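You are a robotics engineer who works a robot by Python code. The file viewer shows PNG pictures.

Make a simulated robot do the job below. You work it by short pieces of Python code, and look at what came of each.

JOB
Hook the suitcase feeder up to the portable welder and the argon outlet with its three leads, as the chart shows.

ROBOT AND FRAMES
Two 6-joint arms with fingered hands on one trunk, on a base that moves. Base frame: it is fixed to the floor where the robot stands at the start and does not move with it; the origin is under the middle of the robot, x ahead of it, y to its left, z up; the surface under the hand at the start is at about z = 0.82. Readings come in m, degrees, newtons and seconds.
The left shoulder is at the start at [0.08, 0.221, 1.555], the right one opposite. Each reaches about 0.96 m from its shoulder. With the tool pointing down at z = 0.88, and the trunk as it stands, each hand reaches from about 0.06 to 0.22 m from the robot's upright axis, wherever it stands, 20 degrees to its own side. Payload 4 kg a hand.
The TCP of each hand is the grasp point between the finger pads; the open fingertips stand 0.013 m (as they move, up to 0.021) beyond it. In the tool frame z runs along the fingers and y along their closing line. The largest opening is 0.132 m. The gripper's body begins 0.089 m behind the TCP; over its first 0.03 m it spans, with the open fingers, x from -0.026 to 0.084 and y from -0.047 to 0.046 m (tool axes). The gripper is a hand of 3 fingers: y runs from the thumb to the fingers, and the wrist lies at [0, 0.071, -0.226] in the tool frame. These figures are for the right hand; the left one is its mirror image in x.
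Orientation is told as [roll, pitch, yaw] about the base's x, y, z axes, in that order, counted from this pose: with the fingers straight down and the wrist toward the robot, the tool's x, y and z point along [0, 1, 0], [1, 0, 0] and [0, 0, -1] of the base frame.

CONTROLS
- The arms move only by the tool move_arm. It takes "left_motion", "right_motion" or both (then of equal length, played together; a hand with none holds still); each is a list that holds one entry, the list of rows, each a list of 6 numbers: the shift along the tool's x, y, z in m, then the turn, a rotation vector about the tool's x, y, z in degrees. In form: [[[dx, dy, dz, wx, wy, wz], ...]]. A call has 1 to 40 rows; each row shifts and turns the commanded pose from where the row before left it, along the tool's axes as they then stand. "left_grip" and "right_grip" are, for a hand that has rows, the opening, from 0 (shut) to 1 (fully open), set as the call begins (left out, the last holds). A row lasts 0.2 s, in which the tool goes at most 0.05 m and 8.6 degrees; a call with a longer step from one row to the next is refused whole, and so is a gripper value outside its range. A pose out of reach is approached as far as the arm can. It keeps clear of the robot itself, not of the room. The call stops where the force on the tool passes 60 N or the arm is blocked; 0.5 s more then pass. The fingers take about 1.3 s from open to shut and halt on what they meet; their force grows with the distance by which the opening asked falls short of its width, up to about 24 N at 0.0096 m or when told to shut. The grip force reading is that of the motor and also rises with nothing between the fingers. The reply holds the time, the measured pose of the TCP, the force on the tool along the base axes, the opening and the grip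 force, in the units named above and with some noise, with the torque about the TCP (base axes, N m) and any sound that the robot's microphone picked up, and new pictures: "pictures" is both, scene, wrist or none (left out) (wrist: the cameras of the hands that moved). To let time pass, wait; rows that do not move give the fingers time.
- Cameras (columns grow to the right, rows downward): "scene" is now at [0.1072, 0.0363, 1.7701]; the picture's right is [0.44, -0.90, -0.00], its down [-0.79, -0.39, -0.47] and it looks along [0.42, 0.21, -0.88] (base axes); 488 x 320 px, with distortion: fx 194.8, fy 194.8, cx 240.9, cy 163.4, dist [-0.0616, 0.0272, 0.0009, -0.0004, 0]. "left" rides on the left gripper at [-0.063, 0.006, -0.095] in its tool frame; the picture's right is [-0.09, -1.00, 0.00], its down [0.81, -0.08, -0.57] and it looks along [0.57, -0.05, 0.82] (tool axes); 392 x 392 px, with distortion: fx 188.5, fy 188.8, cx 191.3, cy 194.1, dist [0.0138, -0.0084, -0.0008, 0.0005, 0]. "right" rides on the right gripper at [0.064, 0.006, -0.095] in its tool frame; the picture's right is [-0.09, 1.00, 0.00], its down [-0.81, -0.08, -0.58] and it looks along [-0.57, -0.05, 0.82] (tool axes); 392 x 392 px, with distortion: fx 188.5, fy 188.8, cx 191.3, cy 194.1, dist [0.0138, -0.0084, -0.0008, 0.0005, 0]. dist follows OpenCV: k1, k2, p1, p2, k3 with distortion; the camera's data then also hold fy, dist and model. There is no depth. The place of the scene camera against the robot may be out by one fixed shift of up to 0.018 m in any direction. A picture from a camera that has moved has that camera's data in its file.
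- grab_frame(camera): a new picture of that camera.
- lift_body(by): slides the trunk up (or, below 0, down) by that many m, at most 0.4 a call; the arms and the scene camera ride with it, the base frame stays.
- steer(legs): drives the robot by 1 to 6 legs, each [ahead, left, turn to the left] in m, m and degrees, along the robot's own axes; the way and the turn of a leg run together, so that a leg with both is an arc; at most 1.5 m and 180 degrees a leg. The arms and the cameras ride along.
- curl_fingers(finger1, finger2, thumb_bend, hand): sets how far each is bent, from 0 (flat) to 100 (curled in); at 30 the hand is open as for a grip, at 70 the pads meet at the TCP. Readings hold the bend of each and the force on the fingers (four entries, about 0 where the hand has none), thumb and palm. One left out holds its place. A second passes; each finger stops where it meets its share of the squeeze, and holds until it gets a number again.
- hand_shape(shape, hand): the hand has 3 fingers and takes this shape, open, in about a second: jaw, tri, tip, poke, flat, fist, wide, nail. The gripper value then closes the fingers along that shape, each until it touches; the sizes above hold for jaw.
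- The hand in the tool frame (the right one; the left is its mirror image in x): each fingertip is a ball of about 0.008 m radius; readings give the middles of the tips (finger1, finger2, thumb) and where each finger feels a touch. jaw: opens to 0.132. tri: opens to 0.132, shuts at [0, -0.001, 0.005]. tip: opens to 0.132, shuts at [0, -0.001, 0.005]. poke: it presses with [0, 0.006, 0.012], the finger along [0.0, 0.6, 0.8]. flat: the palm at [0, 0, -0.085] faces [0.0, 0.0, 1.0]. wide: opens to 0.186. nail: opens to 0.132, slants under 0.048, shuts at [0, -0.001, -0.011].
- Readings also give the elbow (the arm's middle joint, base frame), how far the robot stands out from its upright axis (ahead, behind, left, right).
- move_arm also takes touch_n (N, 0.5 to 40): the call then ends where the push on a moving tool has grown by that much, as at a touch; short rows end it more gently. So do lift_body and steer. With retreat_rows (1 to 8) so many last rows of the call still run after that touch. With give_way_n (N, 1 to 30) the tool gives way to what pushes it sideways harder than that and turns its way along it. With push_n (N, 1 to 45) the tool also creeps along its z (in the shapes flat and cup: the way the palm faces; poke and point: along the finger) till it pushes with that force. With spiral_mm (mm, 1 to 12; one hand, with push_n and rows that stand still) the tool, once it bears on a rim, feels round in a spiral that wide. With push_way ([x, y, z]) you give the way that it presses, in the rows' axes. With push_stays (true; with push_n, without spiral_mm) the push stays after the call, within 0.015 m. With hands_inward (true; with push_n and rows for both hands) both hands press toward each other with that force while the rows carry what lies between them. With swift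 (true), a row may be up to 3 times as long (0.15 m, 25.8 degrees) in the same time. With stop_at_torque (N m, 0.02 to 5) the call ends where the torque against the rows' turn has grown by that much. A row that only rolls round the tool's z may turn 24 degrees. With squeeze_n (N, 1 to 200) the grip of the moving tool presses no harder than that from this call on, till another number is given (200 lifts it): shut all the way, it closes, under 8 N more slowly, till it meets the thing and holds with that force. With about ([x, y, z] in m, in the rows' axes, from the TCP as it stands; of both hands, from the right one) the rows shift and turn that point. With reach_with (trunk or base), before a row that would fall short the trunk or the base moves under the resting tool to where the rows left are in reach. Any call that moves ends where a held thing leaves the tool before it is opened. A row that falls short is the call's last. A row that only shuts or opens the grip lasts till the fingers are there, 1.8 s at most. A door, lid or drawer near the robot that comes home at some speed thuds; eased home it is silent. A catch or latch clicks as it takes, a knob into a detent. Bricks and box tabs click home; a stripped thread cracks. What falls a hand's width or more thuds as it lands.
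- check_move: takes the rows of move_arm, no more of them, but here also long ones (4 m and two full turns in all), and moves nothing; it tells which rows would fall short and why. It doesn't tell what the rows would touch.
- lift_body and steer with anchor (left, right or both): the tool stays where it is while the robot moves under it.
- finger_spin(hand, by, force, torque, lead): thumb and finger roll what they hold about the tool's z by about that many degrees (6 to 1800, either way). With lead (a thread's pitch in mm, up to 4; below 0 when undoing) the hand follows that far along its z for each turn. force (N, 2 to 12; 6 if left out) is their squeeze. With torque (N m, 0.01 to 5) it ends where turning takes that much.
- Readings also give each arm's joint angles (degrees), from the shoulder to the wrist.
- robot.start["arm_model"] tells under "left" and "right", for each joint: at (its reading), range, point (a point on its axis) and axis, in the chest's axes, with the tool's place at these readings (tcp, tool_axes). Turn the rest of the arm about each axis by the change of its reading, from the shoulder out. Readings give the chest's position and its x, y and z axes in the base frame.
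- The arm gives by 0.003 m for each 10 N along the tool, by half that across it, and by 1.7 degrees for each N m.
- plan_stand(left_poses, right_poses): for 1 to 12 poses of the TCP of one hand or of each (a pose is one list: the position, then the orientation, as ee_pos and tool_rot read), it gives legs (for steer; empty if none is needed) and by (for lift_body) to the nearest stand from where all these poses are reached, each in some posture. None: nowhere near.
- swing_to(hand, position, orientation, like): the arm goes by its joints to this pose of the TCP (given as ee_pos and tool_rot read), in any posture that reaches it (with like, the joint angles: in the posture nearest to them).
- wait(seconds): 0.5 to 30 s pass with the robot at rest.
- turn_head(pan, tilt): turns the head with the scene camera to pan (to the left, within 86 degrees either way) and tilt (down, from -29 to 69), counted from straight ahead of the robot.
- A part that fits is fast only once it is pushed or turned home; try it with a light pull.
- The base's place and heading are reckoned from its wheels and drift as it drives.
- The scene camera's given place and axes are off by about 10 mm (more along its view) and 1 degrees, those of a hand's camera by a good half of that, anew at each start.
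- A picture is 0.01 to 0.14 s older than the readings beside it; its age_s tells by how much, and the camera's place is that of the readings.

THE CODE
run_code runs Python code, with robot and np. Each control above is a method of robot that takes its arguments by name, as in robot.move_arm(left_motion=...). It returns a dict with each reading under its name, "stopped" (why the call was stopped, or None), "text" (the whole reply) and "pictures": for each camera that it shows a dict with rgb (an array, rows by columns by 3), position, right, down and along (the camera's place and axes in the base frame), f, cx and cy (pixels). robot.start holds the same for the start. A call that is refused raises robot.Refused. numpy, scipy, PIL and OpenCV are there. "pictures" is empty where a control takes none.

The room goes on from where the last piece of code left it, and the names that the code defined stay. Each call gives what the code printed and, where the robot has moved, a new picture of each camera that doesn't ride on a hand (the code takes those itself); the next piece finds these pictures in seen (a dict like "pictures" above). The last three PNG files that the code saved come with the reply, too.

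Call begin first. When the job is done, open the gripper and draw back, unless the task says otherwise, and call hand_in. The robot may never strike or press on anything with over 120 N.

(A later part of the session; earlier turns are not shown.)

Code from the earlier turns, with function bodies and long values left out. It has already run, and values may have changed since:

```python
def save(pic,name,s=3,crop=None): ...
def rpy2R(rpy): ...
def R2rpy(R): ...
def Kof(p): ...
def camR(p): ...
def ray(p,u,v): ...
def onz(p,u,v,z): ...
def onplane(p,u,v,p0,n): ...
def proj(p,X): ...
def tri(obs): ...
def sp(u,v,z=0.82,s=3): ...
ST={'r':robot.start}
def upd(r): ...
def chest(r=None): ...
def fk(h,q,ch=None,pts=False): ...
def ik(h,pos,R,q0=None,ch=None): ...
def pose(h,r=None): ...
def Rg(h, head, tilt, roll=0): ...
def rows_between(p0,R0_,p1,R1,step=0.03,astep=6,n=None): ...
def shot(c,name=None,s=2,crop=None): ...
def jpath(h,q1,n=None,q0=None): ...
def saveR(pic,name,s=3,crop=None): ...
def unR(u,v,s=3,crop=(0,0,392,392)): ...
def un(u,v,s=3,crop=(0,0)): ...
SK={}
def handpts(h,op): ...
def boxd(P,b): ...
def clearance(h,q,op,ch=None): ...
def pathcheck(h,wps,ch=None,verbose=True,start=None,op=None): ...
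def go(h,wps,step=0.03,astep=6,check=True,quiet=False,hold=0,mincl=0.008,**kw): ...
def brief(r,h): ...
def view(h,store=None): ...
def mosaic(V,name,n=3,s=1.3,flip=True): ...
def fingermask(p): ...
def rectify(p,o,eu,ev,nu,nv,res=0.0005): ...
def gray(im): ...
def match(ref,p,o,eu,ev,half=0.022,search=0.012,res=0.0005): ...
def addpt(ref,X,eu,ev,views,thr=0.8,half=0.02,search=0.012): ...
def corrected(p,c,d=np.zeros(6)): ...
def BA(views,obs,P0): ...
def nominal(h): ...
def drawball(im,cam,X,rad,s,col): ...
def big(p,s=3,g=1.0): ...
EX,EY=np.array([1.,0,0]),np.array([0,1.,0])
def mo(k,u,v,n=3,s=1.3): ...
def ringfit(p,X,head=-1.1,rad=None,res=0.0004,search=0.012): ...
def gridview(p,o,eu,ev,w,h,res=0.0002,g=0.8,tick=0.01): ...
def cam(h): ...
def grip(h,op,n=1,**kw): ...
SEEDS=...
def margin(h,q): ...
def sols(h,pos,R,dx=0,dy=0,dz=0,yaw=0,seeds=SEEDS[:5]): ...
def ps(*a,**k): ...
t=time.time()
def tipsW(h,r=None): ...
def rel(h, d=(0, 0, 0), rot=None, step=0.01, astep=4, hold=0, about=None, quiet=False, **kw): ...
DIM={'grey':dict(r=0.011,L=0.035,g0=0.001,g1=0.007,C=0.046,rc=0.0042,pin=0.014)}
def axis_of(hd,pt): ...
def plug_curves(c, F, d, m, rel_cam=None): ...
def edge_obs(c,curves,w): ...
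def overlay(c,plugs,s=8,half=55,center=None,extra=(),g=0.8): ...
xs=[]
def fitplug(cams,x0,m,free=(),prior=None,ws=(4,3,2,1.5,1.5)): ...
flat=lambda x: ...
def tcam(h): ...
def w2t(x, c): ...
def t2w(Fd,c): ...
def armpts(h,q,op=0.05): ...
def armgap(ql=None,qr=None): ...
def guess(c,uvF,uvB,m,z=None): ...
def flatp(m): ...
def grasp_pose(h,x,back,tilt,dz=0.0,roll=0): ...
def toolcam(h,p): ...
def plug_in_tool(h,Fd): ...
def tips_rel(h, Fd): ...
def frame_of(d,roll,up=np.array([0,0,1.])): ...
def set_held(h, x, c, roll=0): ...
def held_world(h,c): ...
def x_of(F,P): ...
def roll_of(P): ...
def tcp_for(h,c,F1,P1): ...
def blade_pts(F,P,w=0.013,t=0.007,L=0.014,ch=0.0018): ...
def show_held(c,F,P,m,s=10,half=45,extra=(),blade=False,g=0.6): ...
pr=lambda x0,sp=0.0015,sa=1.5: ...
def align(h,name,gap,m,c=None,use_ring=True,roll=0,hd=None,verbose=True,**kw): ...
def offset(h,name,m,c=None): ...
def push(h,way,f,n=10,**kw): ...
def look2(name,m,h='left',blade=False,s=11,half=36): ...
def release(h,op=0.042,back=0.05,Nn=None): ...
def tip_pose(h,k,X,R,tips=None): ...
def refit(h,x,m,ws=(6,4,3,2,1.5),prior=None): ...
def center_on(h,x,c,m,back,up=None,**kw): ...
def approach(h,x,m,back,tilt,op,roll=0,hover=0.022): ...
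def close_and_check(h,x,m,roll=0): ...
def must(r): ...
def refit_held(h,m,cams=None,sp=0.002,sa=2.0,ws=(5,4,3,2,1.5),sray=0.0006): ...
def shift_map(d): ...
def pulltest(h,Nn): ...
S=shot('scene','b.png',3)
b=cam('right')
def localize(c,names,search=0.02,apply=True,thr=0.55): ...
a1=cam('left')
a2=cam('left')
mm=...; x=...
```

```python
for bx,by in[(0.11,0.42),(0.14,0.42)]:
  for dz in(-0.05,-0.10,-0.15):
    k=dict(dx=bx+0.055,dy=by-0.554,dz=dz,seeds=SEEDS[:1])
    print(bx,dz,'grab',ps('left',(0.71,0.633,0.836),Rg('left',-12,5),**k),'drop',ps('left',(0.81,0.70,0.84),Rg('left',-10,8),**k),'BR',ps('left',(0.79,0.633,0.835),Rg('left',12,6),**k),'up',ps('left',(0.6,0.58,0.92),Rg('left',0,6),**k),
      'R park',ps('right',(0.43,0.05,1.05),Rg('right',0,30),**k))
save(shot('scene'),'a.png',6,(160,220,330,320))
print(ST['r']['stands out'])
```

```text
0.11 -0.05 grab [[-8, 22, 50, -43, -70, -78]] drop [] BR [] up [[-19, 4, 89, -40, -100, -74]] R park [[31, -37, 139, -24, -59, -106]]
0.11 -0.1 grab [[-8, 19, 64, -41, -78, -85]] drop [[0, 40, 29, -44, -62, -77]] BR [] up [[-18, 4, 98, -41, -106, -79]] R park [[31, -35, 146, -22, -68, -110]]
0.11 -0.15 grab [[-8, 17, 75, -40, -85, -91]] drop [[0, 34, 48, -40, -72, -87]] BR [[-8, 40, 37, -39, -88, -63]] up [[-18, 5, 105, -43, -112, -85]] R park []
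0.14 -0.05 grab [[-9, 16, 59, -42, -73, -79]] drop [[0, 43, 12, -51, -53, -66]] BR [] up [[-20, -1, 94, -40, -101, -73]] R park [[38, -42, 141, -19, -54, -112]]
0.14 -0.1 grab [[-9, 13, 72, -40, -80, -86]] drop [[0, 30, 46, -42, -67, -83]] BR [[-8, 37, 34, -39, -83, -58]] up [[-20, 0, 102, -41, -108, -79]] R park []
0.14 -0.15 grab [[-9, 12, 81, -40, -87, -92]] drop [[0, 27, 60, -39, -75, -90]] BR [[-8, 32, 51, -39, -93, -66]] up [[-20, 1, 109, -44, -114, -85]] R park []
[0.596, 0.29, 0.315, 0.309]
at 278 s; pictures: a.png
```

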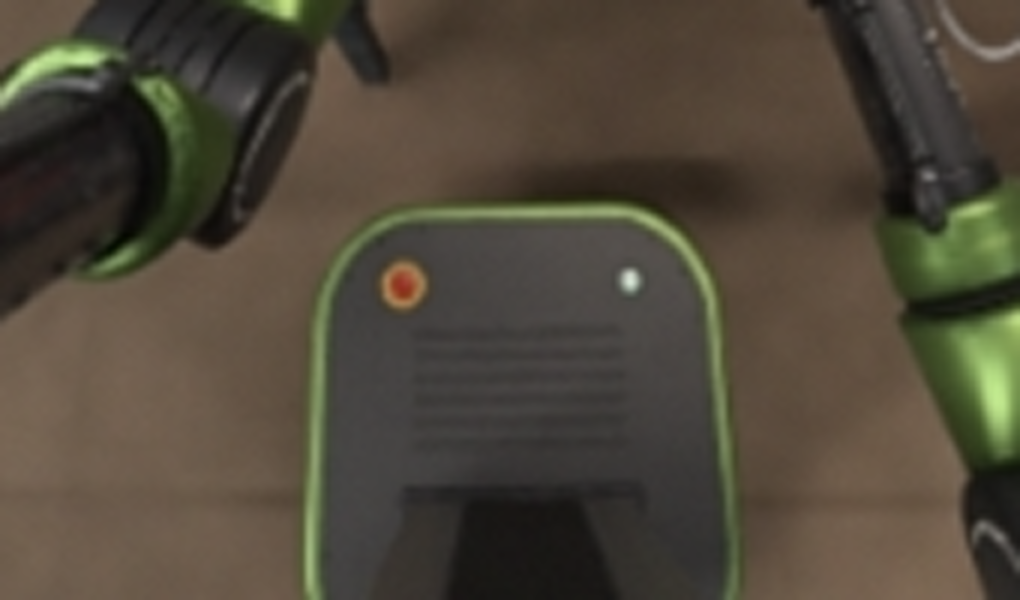

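```python
qpark=np.array([70,-5,0,112,-44,-89,-70.]);p,R=fk('right',qpark);print(p)
c,Rc=chest();print(clearance('right',qpark,0.1,(c+[0.185,-0.154,-0.12],Rc)))
W=jpath('right',qpark);pathcheck('right',W,verbose=False);print(ST['cl'])
r=must(go('right',W,astep=8.4,step=0.049))
r=must(go('left',[((0.48,0.80,1.05),Rg('left',0,25))]))
r=upd(robot.lift_body(by=-0.12));brief(r,'left')
r=upd(robot.steer(legs=[[0,-0.154,0],[0.185,0,0]]));print(r['robot x, y, heading'],r['stopped'],r['left_ee_pos'],r['right_ee_pos'])
a=cam('left');saveR(a,'a.png',3)
```

```text
[ 0.0911 -0.1126  1.0749]
{'feeder': np.float64(0.19158655000157115), 'welder': np.float64(0.24655693278994145), 'outlet': np.float64(0.31064742537920825), 'table': np.float64(0.11399305992543673), 'wall': np.float64(0.5383464948533405)}
{'feeder': np.float64(0.1599617575833661), 'welder': np.float64(0.10541628912724366), 'outlet': np.float64(0.3782130846591129), 'table': np.float64(0.1622867111012144), 'wall': np.float64(0.5034162891272437)}
right t 282.0 pos [0.0909, -0.1102, 1.073] rot [-31.1, -2.3, 5.5] F [-0.2, 0.1, 0.0] T [-0.04, -0.01, -0.01] op 0.0986 gf 0.1 ff [0.0, 0.0, 0.1, 0.0, 0.1, 0.1] q [70, -6, 0, 112, -44, -88, -70]  
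left t 283.9 pos [0.4813, 0.798, 1.0533] rot [24.9, -0.2, -90.3] F [1.3, -0.2, 0.5] T [-0.02, 0.0, 0.01] op 0.1319 gf 0.0 ff [0.0, 0.0, 0.0, 0.1, 0.0, 0.0] q [-7, -3, 0, 107, -43, -87, -78]  
left t 285.9 pos [0.4811, 0.7975, 0.934] rot [25.0, 0.0, -90.2] F [0.3, -0.1, 1.3] T [-0.03, -0.03, 0.01] op 0.1319 gf 0.1 ff [0.1, 0.0, 0.0, 0.1, 0.1, 0.1] q [-7, -3, 0, 107, -43, -86, -78]  
[0.1286, 0.396, -0.5] None [0.6642, 0.6405, 0.9325] [0.2698, -0.2666, 0.9548]
at 290 s; pictures: scene, a.png
```

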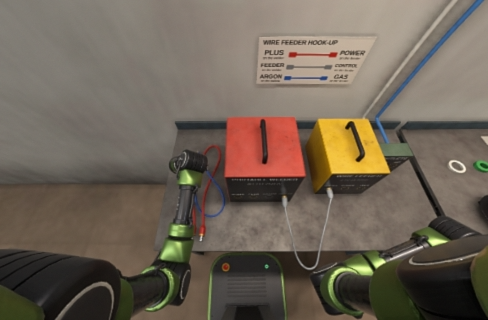

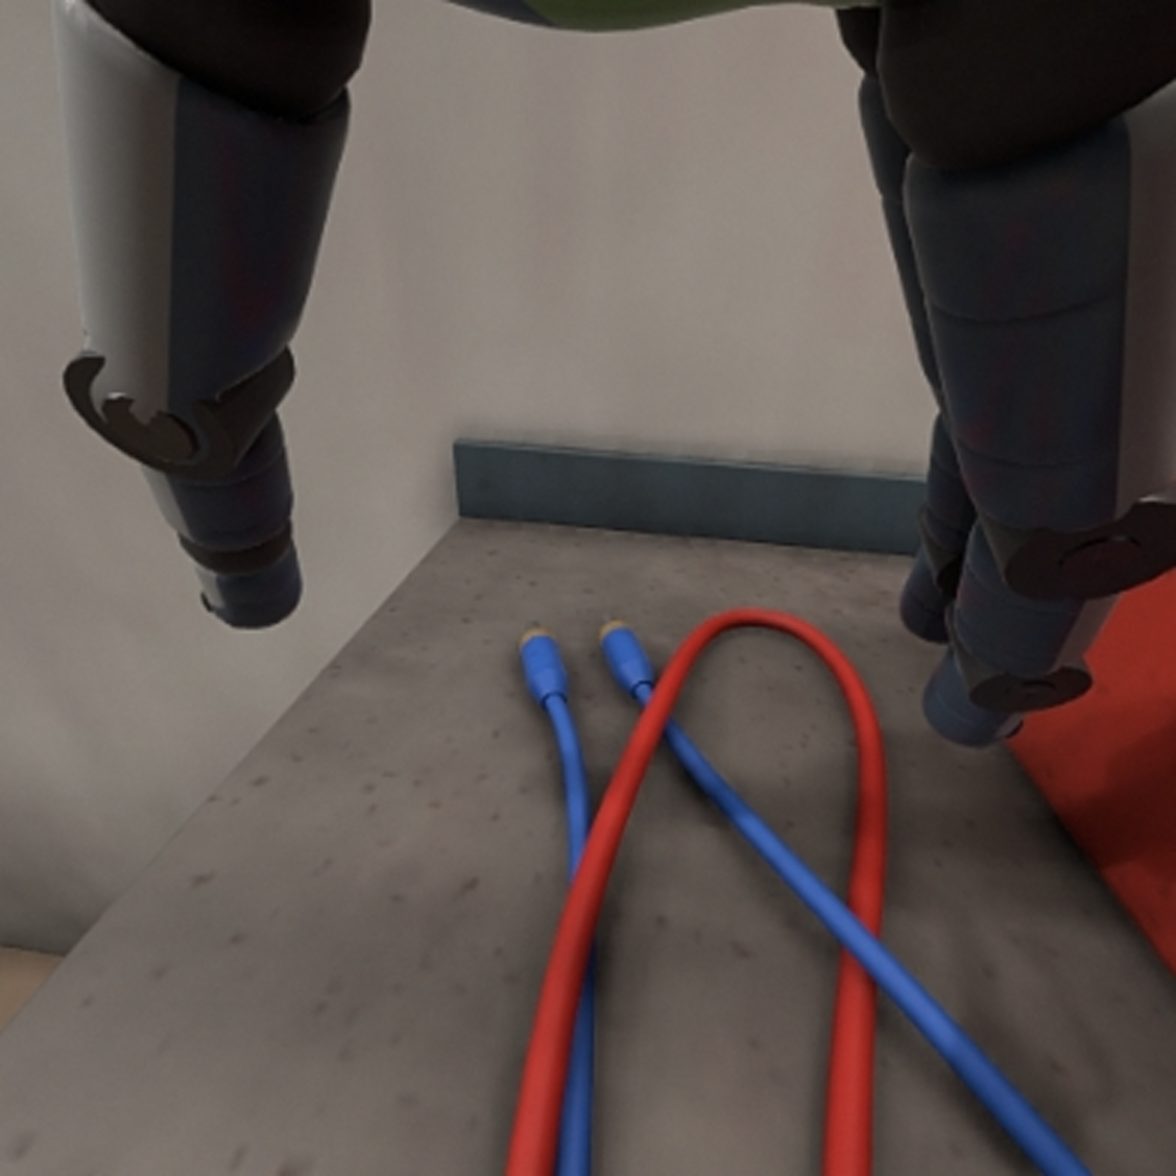

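```python
v0=a
r=must(go('left',[((0.74,0.69,0.90),Rg('left',-10,5))]));v1=cam('left')
r=must(go('left',[((0.74,0.60,0.90),Rg('left',10,5))]));v2=cam('left')
save(np.hstack([gridview(c,(0.76,0.63,0.832),-EY,-EX,0.16,0.22,0.00021,tick=0.02) for c in(v1,v2)]),'a.png',1)
def redline(c,xs,z):
    out=[]
    for x_ in xs:
        im=rectify(c,(x_,0.63,z),EY,EX,201,5,0.0004).astype(float).mean(0);w=np.clip(im[:,0]-1.6*im[:,1]-10,0,30)
        out.append(0.63+(w@np.arange(-100,101))/w.sum()*0.0004 if w.sum()>0 else np.nan)
    return np.array(out)
xs=np.array([0.68,0.70,0.72,0.74,0.76])
y1a,y1b,y2a,y2b=[redline(c,xs,z) for c in(v1,v2) for z in(0.83,0.84)]
t=(y2a-y1a)/((y1b-y1a)-(y2b-y2a));print('z',0.83+0.01*t,'y',y1a+t*(y1b-y1a))
```

```text
left t 291.4 pos [0.7391, 0.6905, 0.8991] rot [4.8, 0.0, -99.9] F [-0.7, 0.3, 0.2] T [-0.05, -0.07, 0.01] op 0.1319 gf 0.0 ff [0.0, 0.0, 0.1, 0.0, 0.0, 0.0] q [1, 18, 0, 79, -38, -85, -99]  
  wp [0.74 0.6  0.9 ] [ -10.   24.    0.   70.  -40. -102.  -74.] err 0.0000 margin 13.2 {'welder': 0.007}
Traceback (most recent call last):
  File "code74", line 4, in <module>
    r=must(go('left',[((0.74,0.60,0.90),Rg('left',10,5))]));v2=cam('left')
           ~~^^^^^^^^^^^^^^^^^^^^^^^^^^^^^^^^^^^^^^^^^^^^^
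  File "code13", line 37, in go
    pathcheck(h,wps,op=op); raise RuntimeError('path not ok')
                            ^^^^^^^^^^^^^^^^^^^^^^^^^^^^^^^^^
RuntimeError: path not ok
at 292 s; pictures: scene
```

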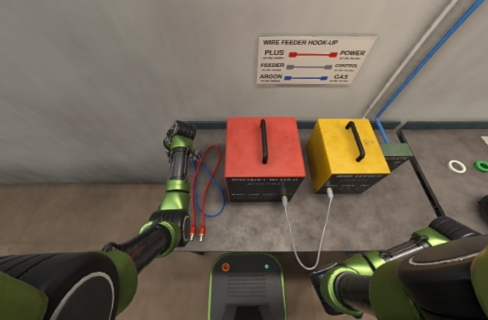

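```python
r=must(go('left',[((0.72,0.63,0.885),Rg('left',5,5))]));v2=cam('left')
save(np.hstack([gridview(c,(0.76,0.63,0.832),-EY,-EX,0.16,0.22,0.00021,tick=0.02) for c in(v1,v2)]),'a.png',1)
def redline(c,xs,z,y0=0.63):
    out=[]
    for x_ in xs:
        im=rectify(c,(x_,y0,z),EY,EX,201,5,0.0004).astype(float).mean(0);w=np.clip(im[:,0]-1.6*im[:,1]-10,0,30)
        out.append(y0+(w@np.arange(-100,101))/w.sum()*0.0004 if w.sum()>0 else np.nan)
    return np.array(out)
xs=np.array([0.68,0.70,0.72,0.74,0.76])
y1a,y1b,y2a,y2b=[redline(c,xs,z) for c in(v1,v2) for z in(0.83,0.84)]
t=(y2a-y1a)/((y1b-y1a)-(y2b-y2a));print('z',0.83+0.01*t,'y',y1a+t*(y1b-y1a))
```

```text
left t 292.9 pos [0.7193, 0.6304, 0.8868] rot [5.0, 0.3, -84.9] F [-0.8, 0.0, -0.1] T [-0.01, 0.01, -0.01] op 0.1319 gf 0.1 ff [0.0, 0.0, 0.0, 0.1, 0.0, 0.0] q [-7, 18, 0, 77, -41, -98, -80]  
z [0.8338 0.836  0.8368 0.8369 0.8362] y [0.6369 0.6327 0.6269 0.621  0.6151]
at 293 s; pictures: scene, a.png
```

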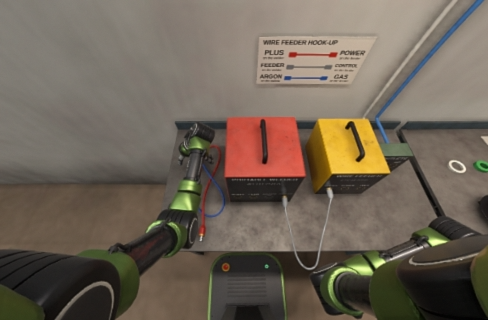

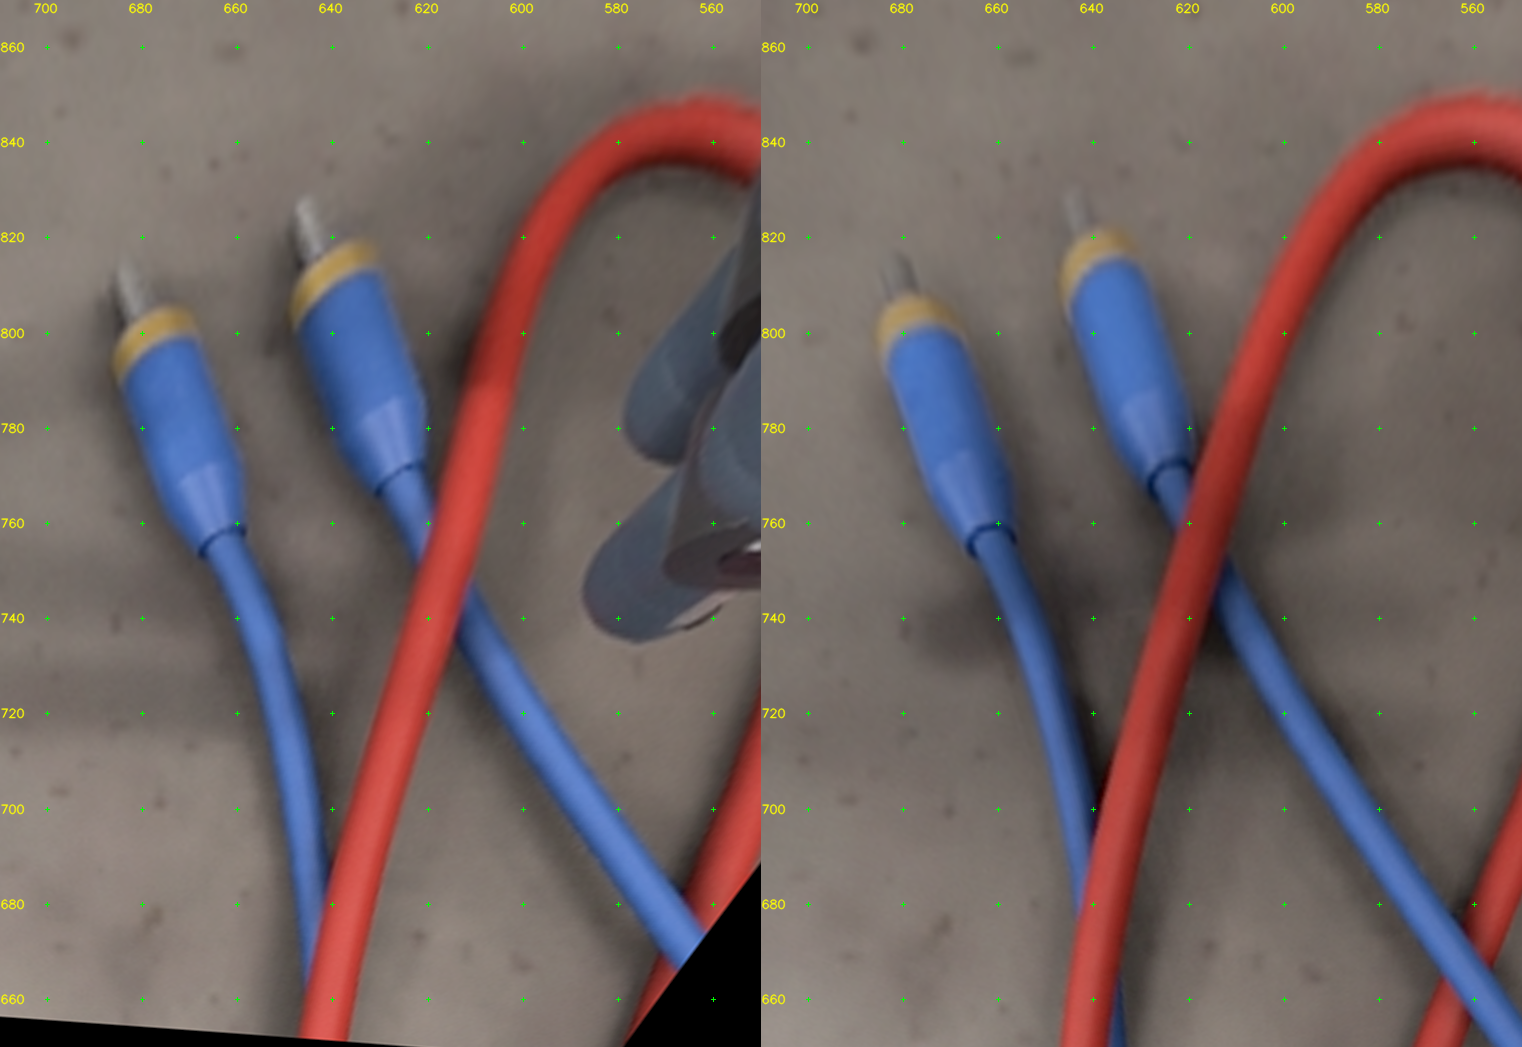

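```python
DIM['blue']=dict(r=0.0095,L=0.034,g0=0.001,g1=0.007,C=0.046,rc=0.005,pin=0.016,rp=0.0033)
for x0 in[(0.812,0.638,0.831,17,0),(0.799,0.677,0.831,18,0)]:
    x,mm,e=fitplug([v1],x0,DIM['blue'],free=('r','L','g1','C'),prior=lambda x:np.array([(x[2]-0.8215-x[5])/0.0002,x[4]/0.1]));print(x,{k:round(float(v),4) for k,v in mm.items()},e)
save(overlay(v1,[(x,mm)],9,50),'b.png',1)
ims=[]
for sh in('tip','tri','nail'):
    r=upd(robot.hand_shape(shape=sh,hand='left'))
    for op in(0.03,0.016):
        r=grip('left',op,2);print(sh,op,r['left_opening'],r['left_fingertips'])
    ims.append(shot('left'))
mosaic(ims,'a.png',3,1.3)
r=upd(robot.hand_shape(shape='jaw',hand='left'))
```

```text
[ 0.8126  0.6401  0.8298 21.02    0.0012] {'r': 0.0083, 'L': 0.0323, 'g0': 0.001, 'g1': 0.006, 'C': 0.0425, 'rc': 0.005, 'pin': 0.016, 'rp': 0.0033} 0.028
[ 0.7988  0.6779  0.83   19.9629 -0.0003] {'r': 0.0085, 'L': 0.0324, 'g0': 0.001, 'g1': 0.0062, 'C': 0.0441, 'rc': 0.005, 'pin': 0.016, 'rp': 0.0033} 0.027
tip 0.03 0.0304 [[-0.0119, 0.0225, 0.0048], [0.0121, 0.0229, 0.005], [0.0004, -0.0241, 0.0033]]
tip 0.016 0.0159 [[-0.0119, 0.0149, 0.005], [0.0116, 0.0162, 0.0046], [-0.0004, -0.0161, 0.0039]]
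tri 0.03 0.0293 [[-0.0119, 0.0215, 0.0049], [0.0121, 0.0222, 0.0044], [-0.0003, -0.0216, 0.0043]]
tri 0.016 0.0164 [[-0.0115, 0.0162, 0.0048], [0.0122, 0.0151, 0.0045], [-0.0003, -0.0157, 0.0028]]
nail 0.03 0.029 [[-0.0117, 0.0223, -0.0108], [0.012, 0.0232, -0.0109], [0.0003, -0.0231, -0.0119]]
nail 0.016 0.0161 [[-0.012, 0.0157, -0.011], [0.0116, 0.0156, -0.0114], [0.0001, -0.0167, -0.0118]]
at 309 s; pictures: scene, b.png, a.png
```

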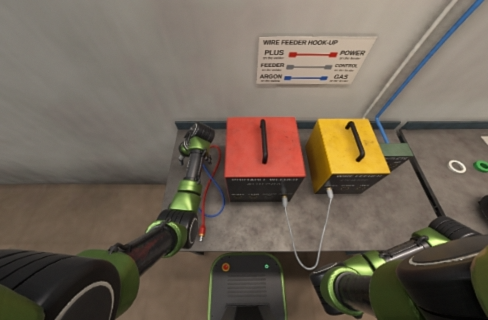

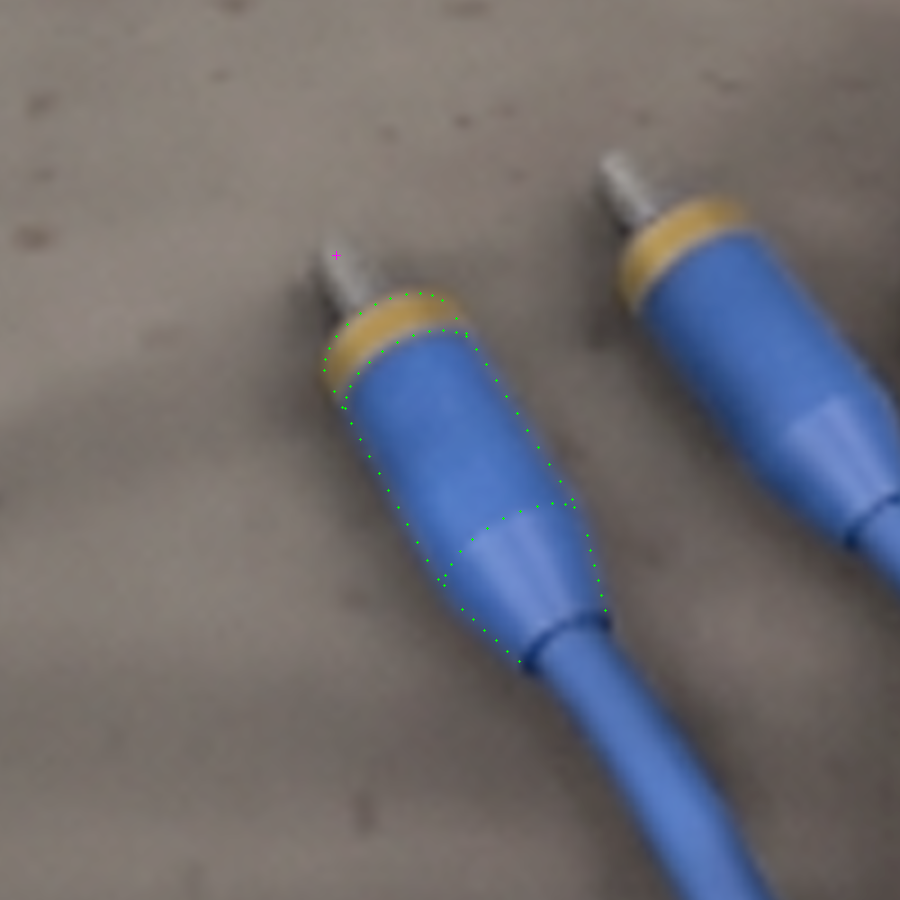

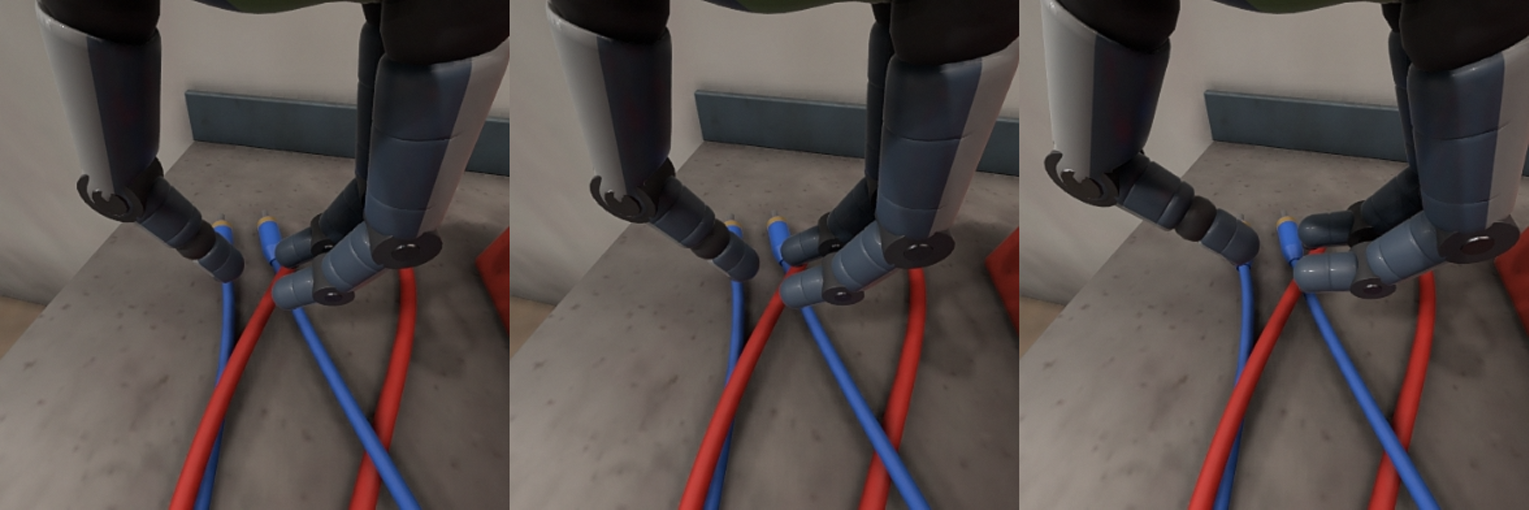

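```python
DIM['blue']=dict(r=0.0086,L=0.033,g0=0.001,g1=0.0064,C=0.0445,rc=0.005,pin=0.018,rp=0.0033)
Rr=Rg('left',-16,3,2)
r=grip('left',0.016,2)
X0=np.array([0.715,0.6285,0.86]);p0=X0-0.0045*Rr[:,2]
r=must(go('left',(p0,Rr),step=0.01))
a=cam('left');print(redline(a,[0.70,0.715,0.73],0.8365),tipsW('left'))
r=rel('left',(0,0,-0.028),step=0.002,touch_n=1.5);print(tipsW('left'))
a=cam('left');saveR(a,'a.png',6,(100,90,300,290))
```

```text
left t 312.9 pos [0.7164, 0.6262, 0.8641] rot [3.2, 1.8, -105.9] F [-0.3, 0.3, -0.1] T [0.03, 0.01, -0.03] op 0.0166 gf 0.2 ff [0.0, 0.0, 0.0, 0.0, 0.0, 0.1] q [-7, 15, 0, 77, -41, -83, -95]  
[0.6317 0.6272 0.6228] [[0.7008 0.6139 0.8568]
 [0.7241 0.6074 0.8598]
 [0.7213 0.644  0.861 ]]
left t 316.8 pos [0.7153, 0.6263, 0.8399] rot [3.3, 1.8, -105.9] F [-0.4, 0.1, 1.0] T [-0.02, 0.01, 0.02] op 0.0158 gf 0.0 ff [0.0, 0.0, 0.0, 0.0, 0.0, 0.0] q [-7, 15, 0, 73, -42, -80, -93] STOP stopped in row 14 (left hand): the force on the tool changed by as much as was asked; the commanded pose now lies on the row's line, as far along as the tool got
   >> stopped in row 14 (left hand): the force on the tool changed by as much as was asked; the commanded pose now lies on the row's line, as far along as the tool got
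[[0.6997 0.614  0.8327]
 [0.723  0.6075 0.8357]
 [0.7202 0.6441 0.8369]]
at 317 s; pictures: scene, a.png
```

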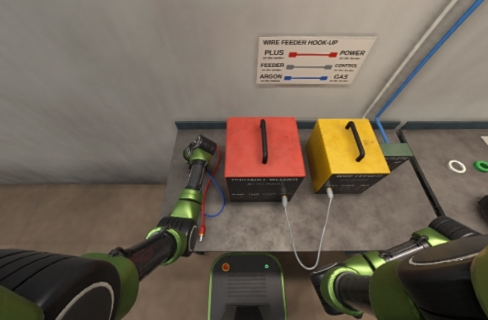

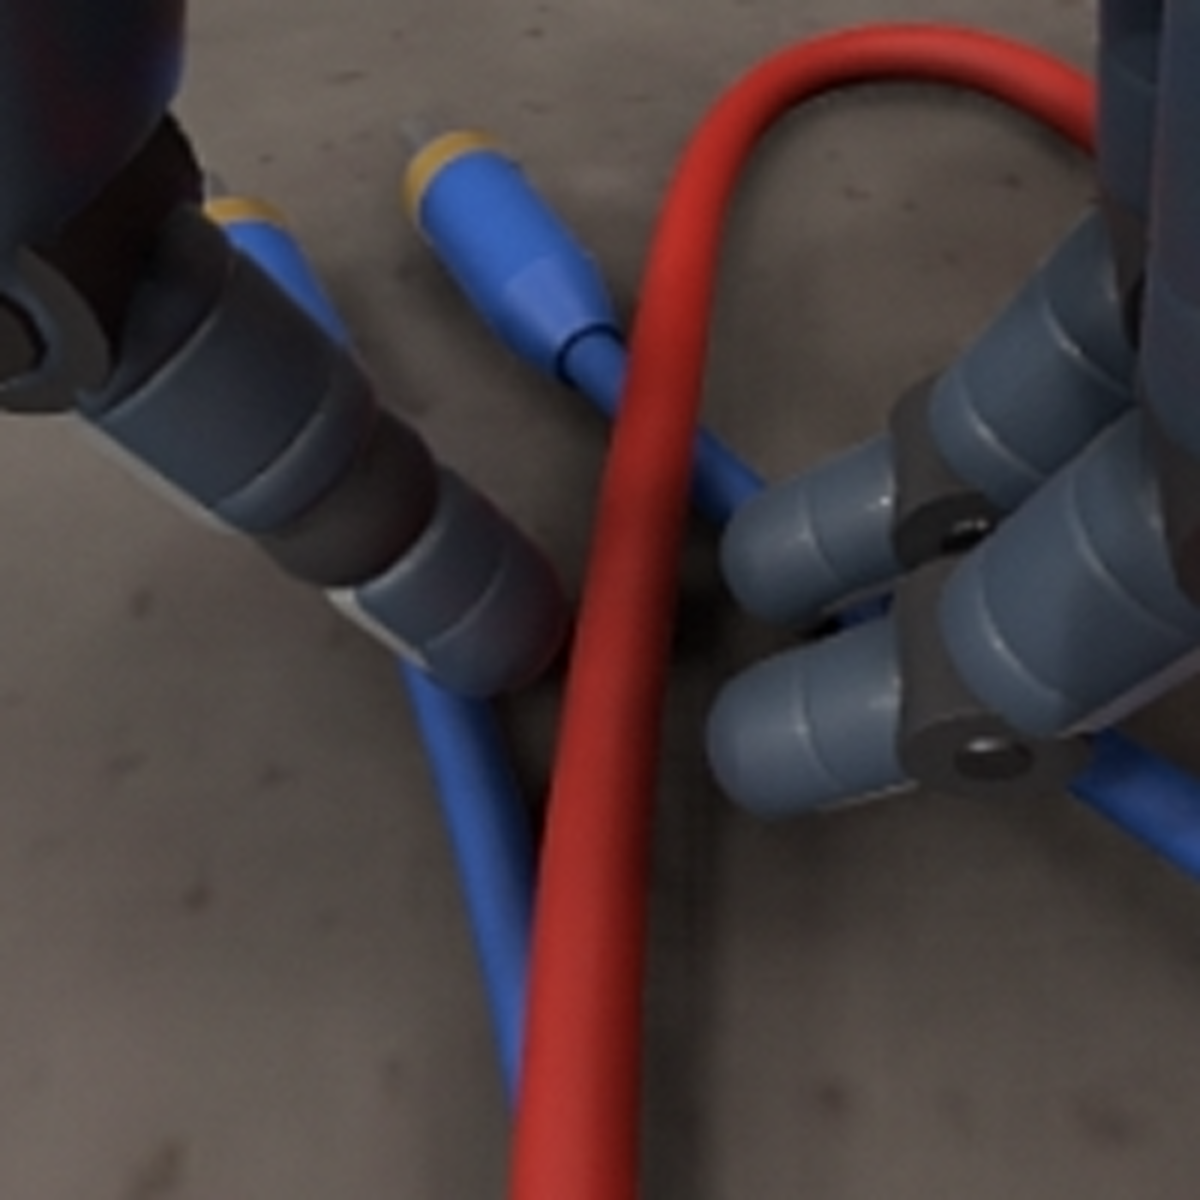

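```python
l=np.array([np.sin(np.radians(16)),np.cos(np.radians(16)),0])
r=rel('left',-0.0015*l+[0,0,0.0005],grip=0.009/0.132,step=0.0005,quiet=True)
r=rel('left',(0,0,-0.007),step=0.001,touch_n=1.5);print(tipsW('left'))
s1=shot('left')
r=grip('left',0.0,6,squeeze_n=5);brief(r,'left');print(r['left_fingertips'])
s2=shot('left')
r=rel('left',(0,0,0.02),step=0.004)
s3=shot('left')
mosaic([s['rgb'][90:290,100:300] for s in(s1,s2,s3)],'a.png',3,2.6)
```

```text
left t 320.4 pos [0.7152, 0.6254, 0.8372] rot [3.3, 1.8, -105.9] F [-0.2, -0.3, 1.5] T [0.02, 0.02, 0.02] op 0.0113 gf 5.8 ff [0.0, 0.0, 0.0, 0.0, 0.0, 0.1] q [-7, 15, 0, 73, -42, -80, -92] STOP stopped in row 6 (left hand): the force on the tool changed by as much as was asked; the commanded pose now lies on the row's line, as far along as the tool got
   >> stopped in row 6 (left hand): the force on the tool changed by as much as was asked; the commanded pose now lies on the row's line, as far along as the tool got
[[0.7004 0.6173 0.8326]
 [0.7234 0.6107 0.8336]
 [0.7189 0.639  0.8344]]
left t 321.9 pos [0.7151, 0.6249, 0.837] rot [3.3, 1.8, -105.9] F [0.7, 0.1, 1.2] T [-0.01, -0.01, -0.01] op 0.0111 gf 5.3 ff [0.0, 0.1, 0.1, 0.0, 0.1, 0.0] q [-8, 15, 0, 72, -42, -80, -92]  
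[[-0.0127, 0.0117, 0.0046], [0.0117, 0.012, 0.0039], [-0.0003, -0.0123, 0.003]]
left t 323.5 pos [0.716, 0.6265, 0.8566] rot [3.3, 1.8, -105.9] F [-0.5, 0.3, -0.8] T [0.01, -0.01, 0.06] op 0.011 gf 5.2 ff [0.0, 0.1, 0.0, 0.0, 0.0, 0.0] q [-7, 14, 0, 76, -41, -83, -95]
at 324 s; pictures: scene, a.png
```

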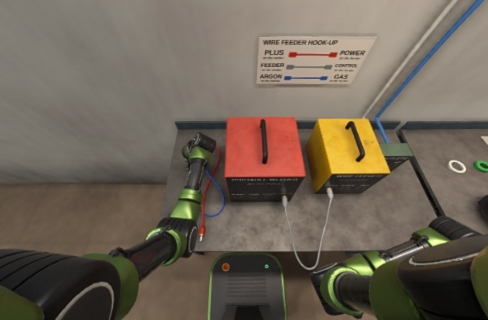

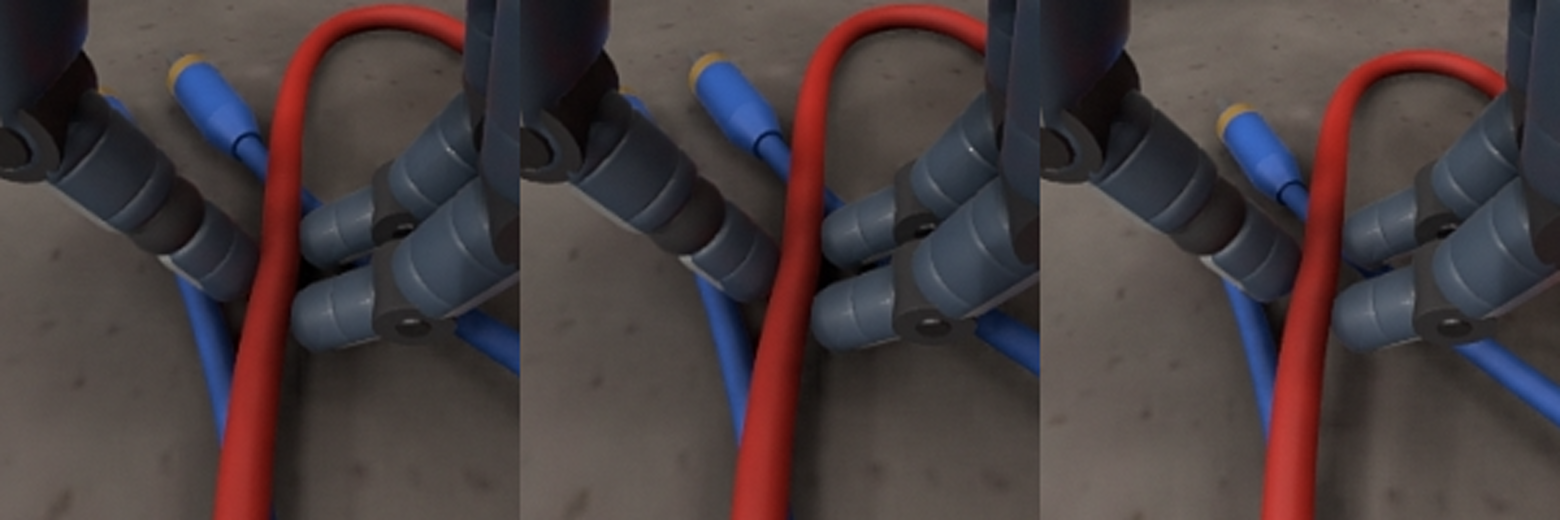

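```python
wps=[((0.725,0.635,0.872),None),((0.765,0.675,0.875),Rg('left',-15,4)),((0.805,0.71,0.868),Rg('left',-15,5))]
pathcheck('left',wps)
r=must(go('left',wps,step=0.008))
a=cam('left');saveR(a,'a.png',3);S=shot('scene');save(S,'b.png',7,(150,110,260,270))
```

```text
wp [0.725 0.635 0.872] [ -6.  16.   0.  76. -41. -83. -97.] err 0.0000 margin 32.0 {'welder': 0.032, 'table': 0.035}
  wp [0.765 0.675 0.875] [ -0.  23.   0.  67. -38. -78. -99.] err 0.0000 margin 32.0 {'welder': 0.032, 'table': 0.035}
  wp [0.805 0.71  0.868] [  3.  30.   0.  54. -39. -71. -97.] err 0.0000 margin 32.0 {'welder': 0.032, 'table': 0.031}
left t 327.9 pos [0.8039, 0.7083, 0.8689] rot [4.9, 0.2, -105.1] F [-0.4, -0.7, -0.1] T [0.0, -0.01, -0.01] op 0.0112 gf 5.2 ff [0.0, 0.0, 0.1, 0.0, 0.0, 0.0] q [3, 29, 0, 56, -39, -71, -98]
at 329 s; pictures: scene, a.png, b.png
```

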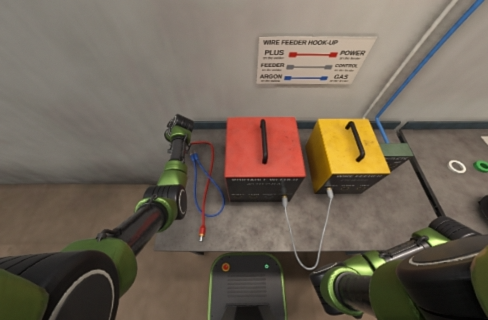

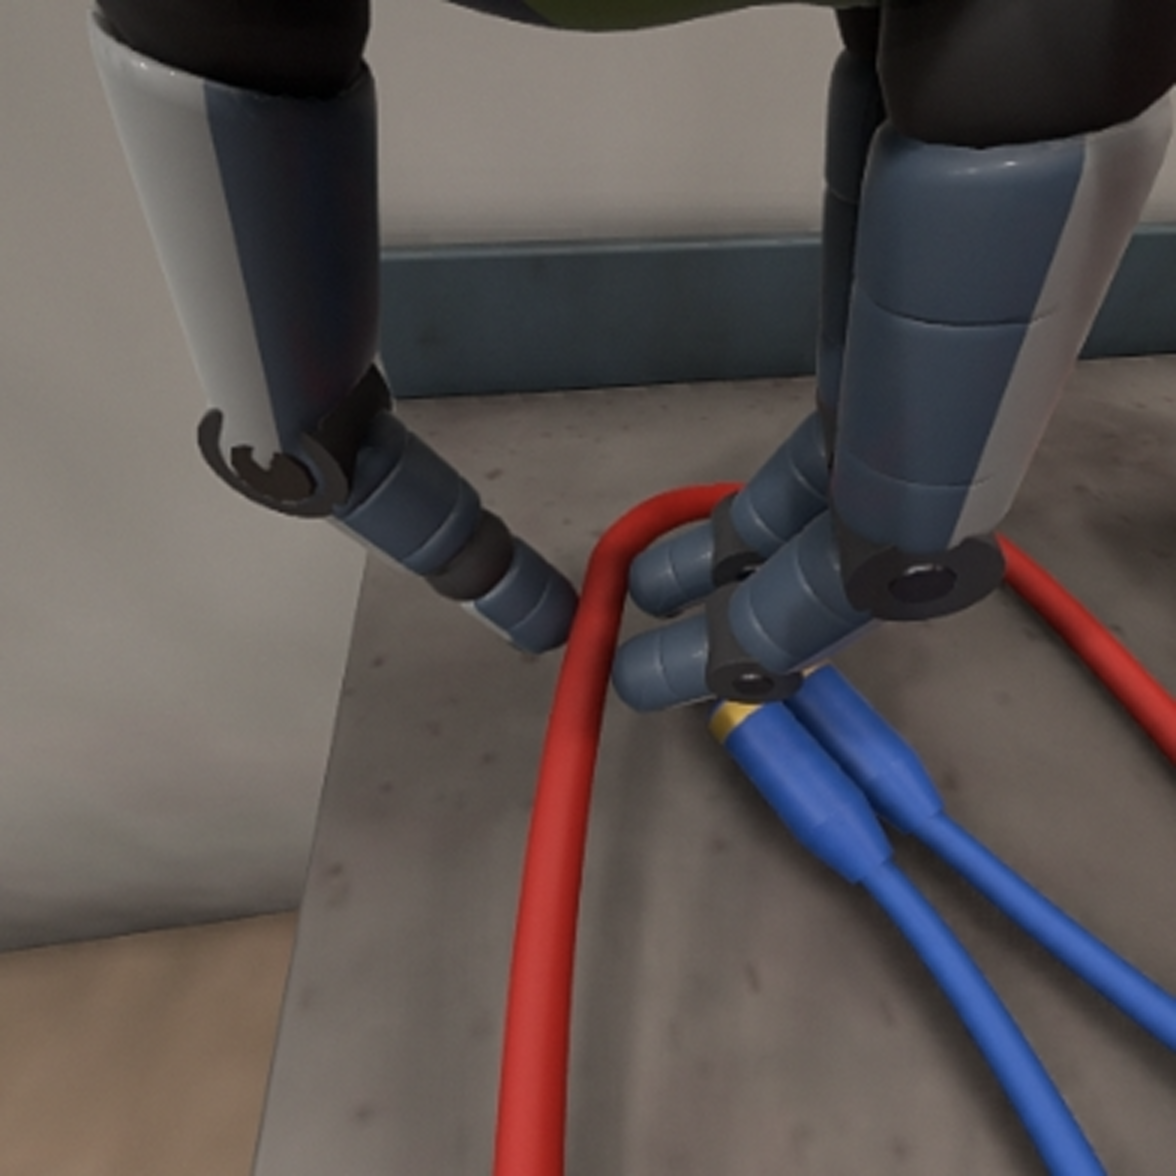

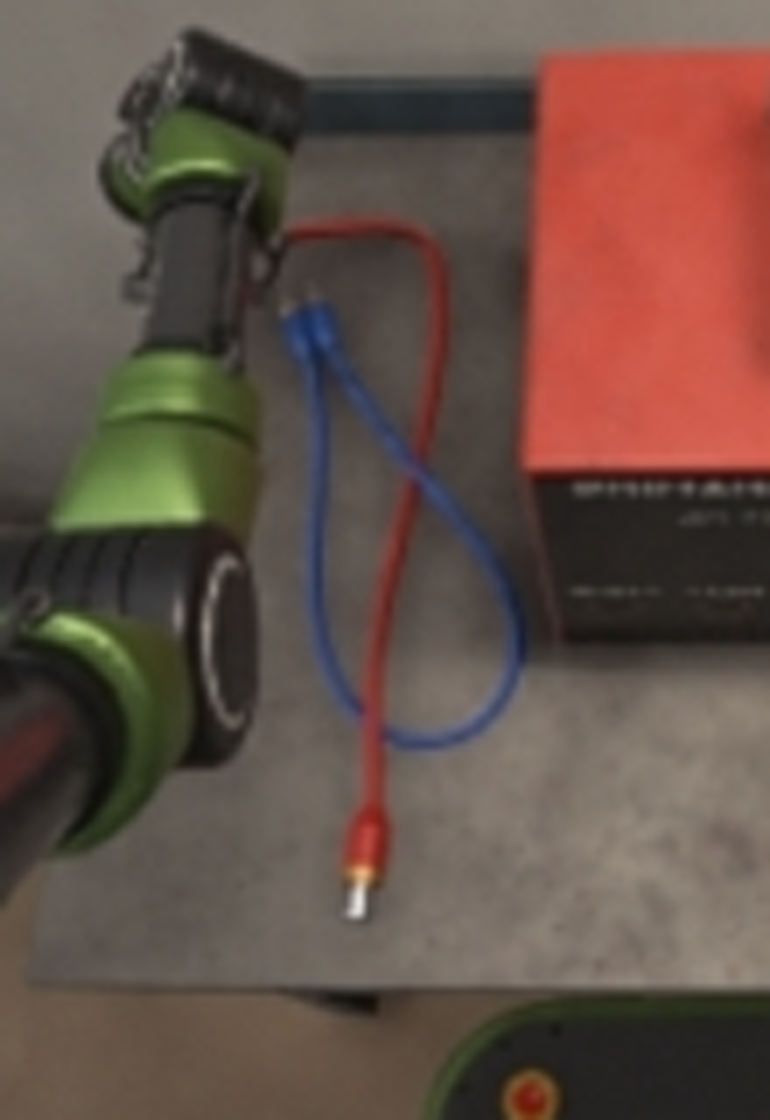

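```python
r=must(go('left',[((0.832,0.722,0.862),Rg('left',-20,5))],step=0.008))
r=rel('left',(0,0,-0.02),step=0.003,touch_n=1.5)
r=grip('left',0.03,3,squeeze_n=200)
r=rel('left',(0,0,0.04),step=0.008)
r=must(go('left',[((0.72,0.67,0.92),Rg('left',0,8))],grip=0.1/0.132,step=0.02))
v1=cam('left');saveR(v1,'a.png',3)
r=must(go('left',[((0.55,0.68,0.93),Rg('left',0,10))],step=0.02))
v2=cam('left');saveR(v2,'b.png',3)
```

```text
left t 330.5 pos [0.8314, 0.7233, 0.8598] rot [5.0, -0.2, -110.0] F [-0.1, 0.4, -0.4] T [0.02, -0.04, -0.02] op 0.0111 gf 4.9 ff [0.0, 0.0, 0.0, 0.0, 0.0, 0.0] q [5, 35, 0, 45, -38, -63, -100]  
left t 333.0 pos [0.8312, 0.7217, 0.8408] rot [5.1, -0.2, -110.2] F [0.6, 0.5, -0.1] T [-0.01, -0.01, 0.02] op 0.0111 gf 4.8 ff [0.0, 0.0, 0.1, 0.1, 0.0, 0.1] q [5, 37, 0, 39, -40, -60, -97]  
left t 336.2 pos [0.8316, 0.7199, 0.8824] rot [5.0, -0.2, -110.2] F [-1.1, 0.7, -0.6] T [0.05, 0.02, 0.04] op 0.0287 gf 0.0 ff [0.1, 0.1, 0.0, 0.1, 0.0, 0.0] q [5, 34, 0, 51, -37, -67, -103]  
left t 338.6 pos [0.7215, 0.6713, 0.9199] rot [8.2, -0.3, -89.9] F [-0.1, -0.1, -0.2] T [0.0, 0.0, 0.0] op 0.0991 gf 0.0 ff [0.1, 0.0, 0.0, 0.0, 0.0, 0.0] q [-2, 15, 0, 86, -40, -94, -90]  
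left t 341.8 pos [0.5495, 0.6804, 0.9302] rot [10.1, 0.4, -89.9] F [-0.2, 0.6, -0.7] T [-0.02, 0.0, 0.04] op 0.0991 gf 0.0 ff [0.1, 0.0, 0.0, 0.0, 0.0, 0.0] q [-2, -12, 0, 118, -41, -96, -93]
at 342 s; pictures: scene, a.png, b.png
```

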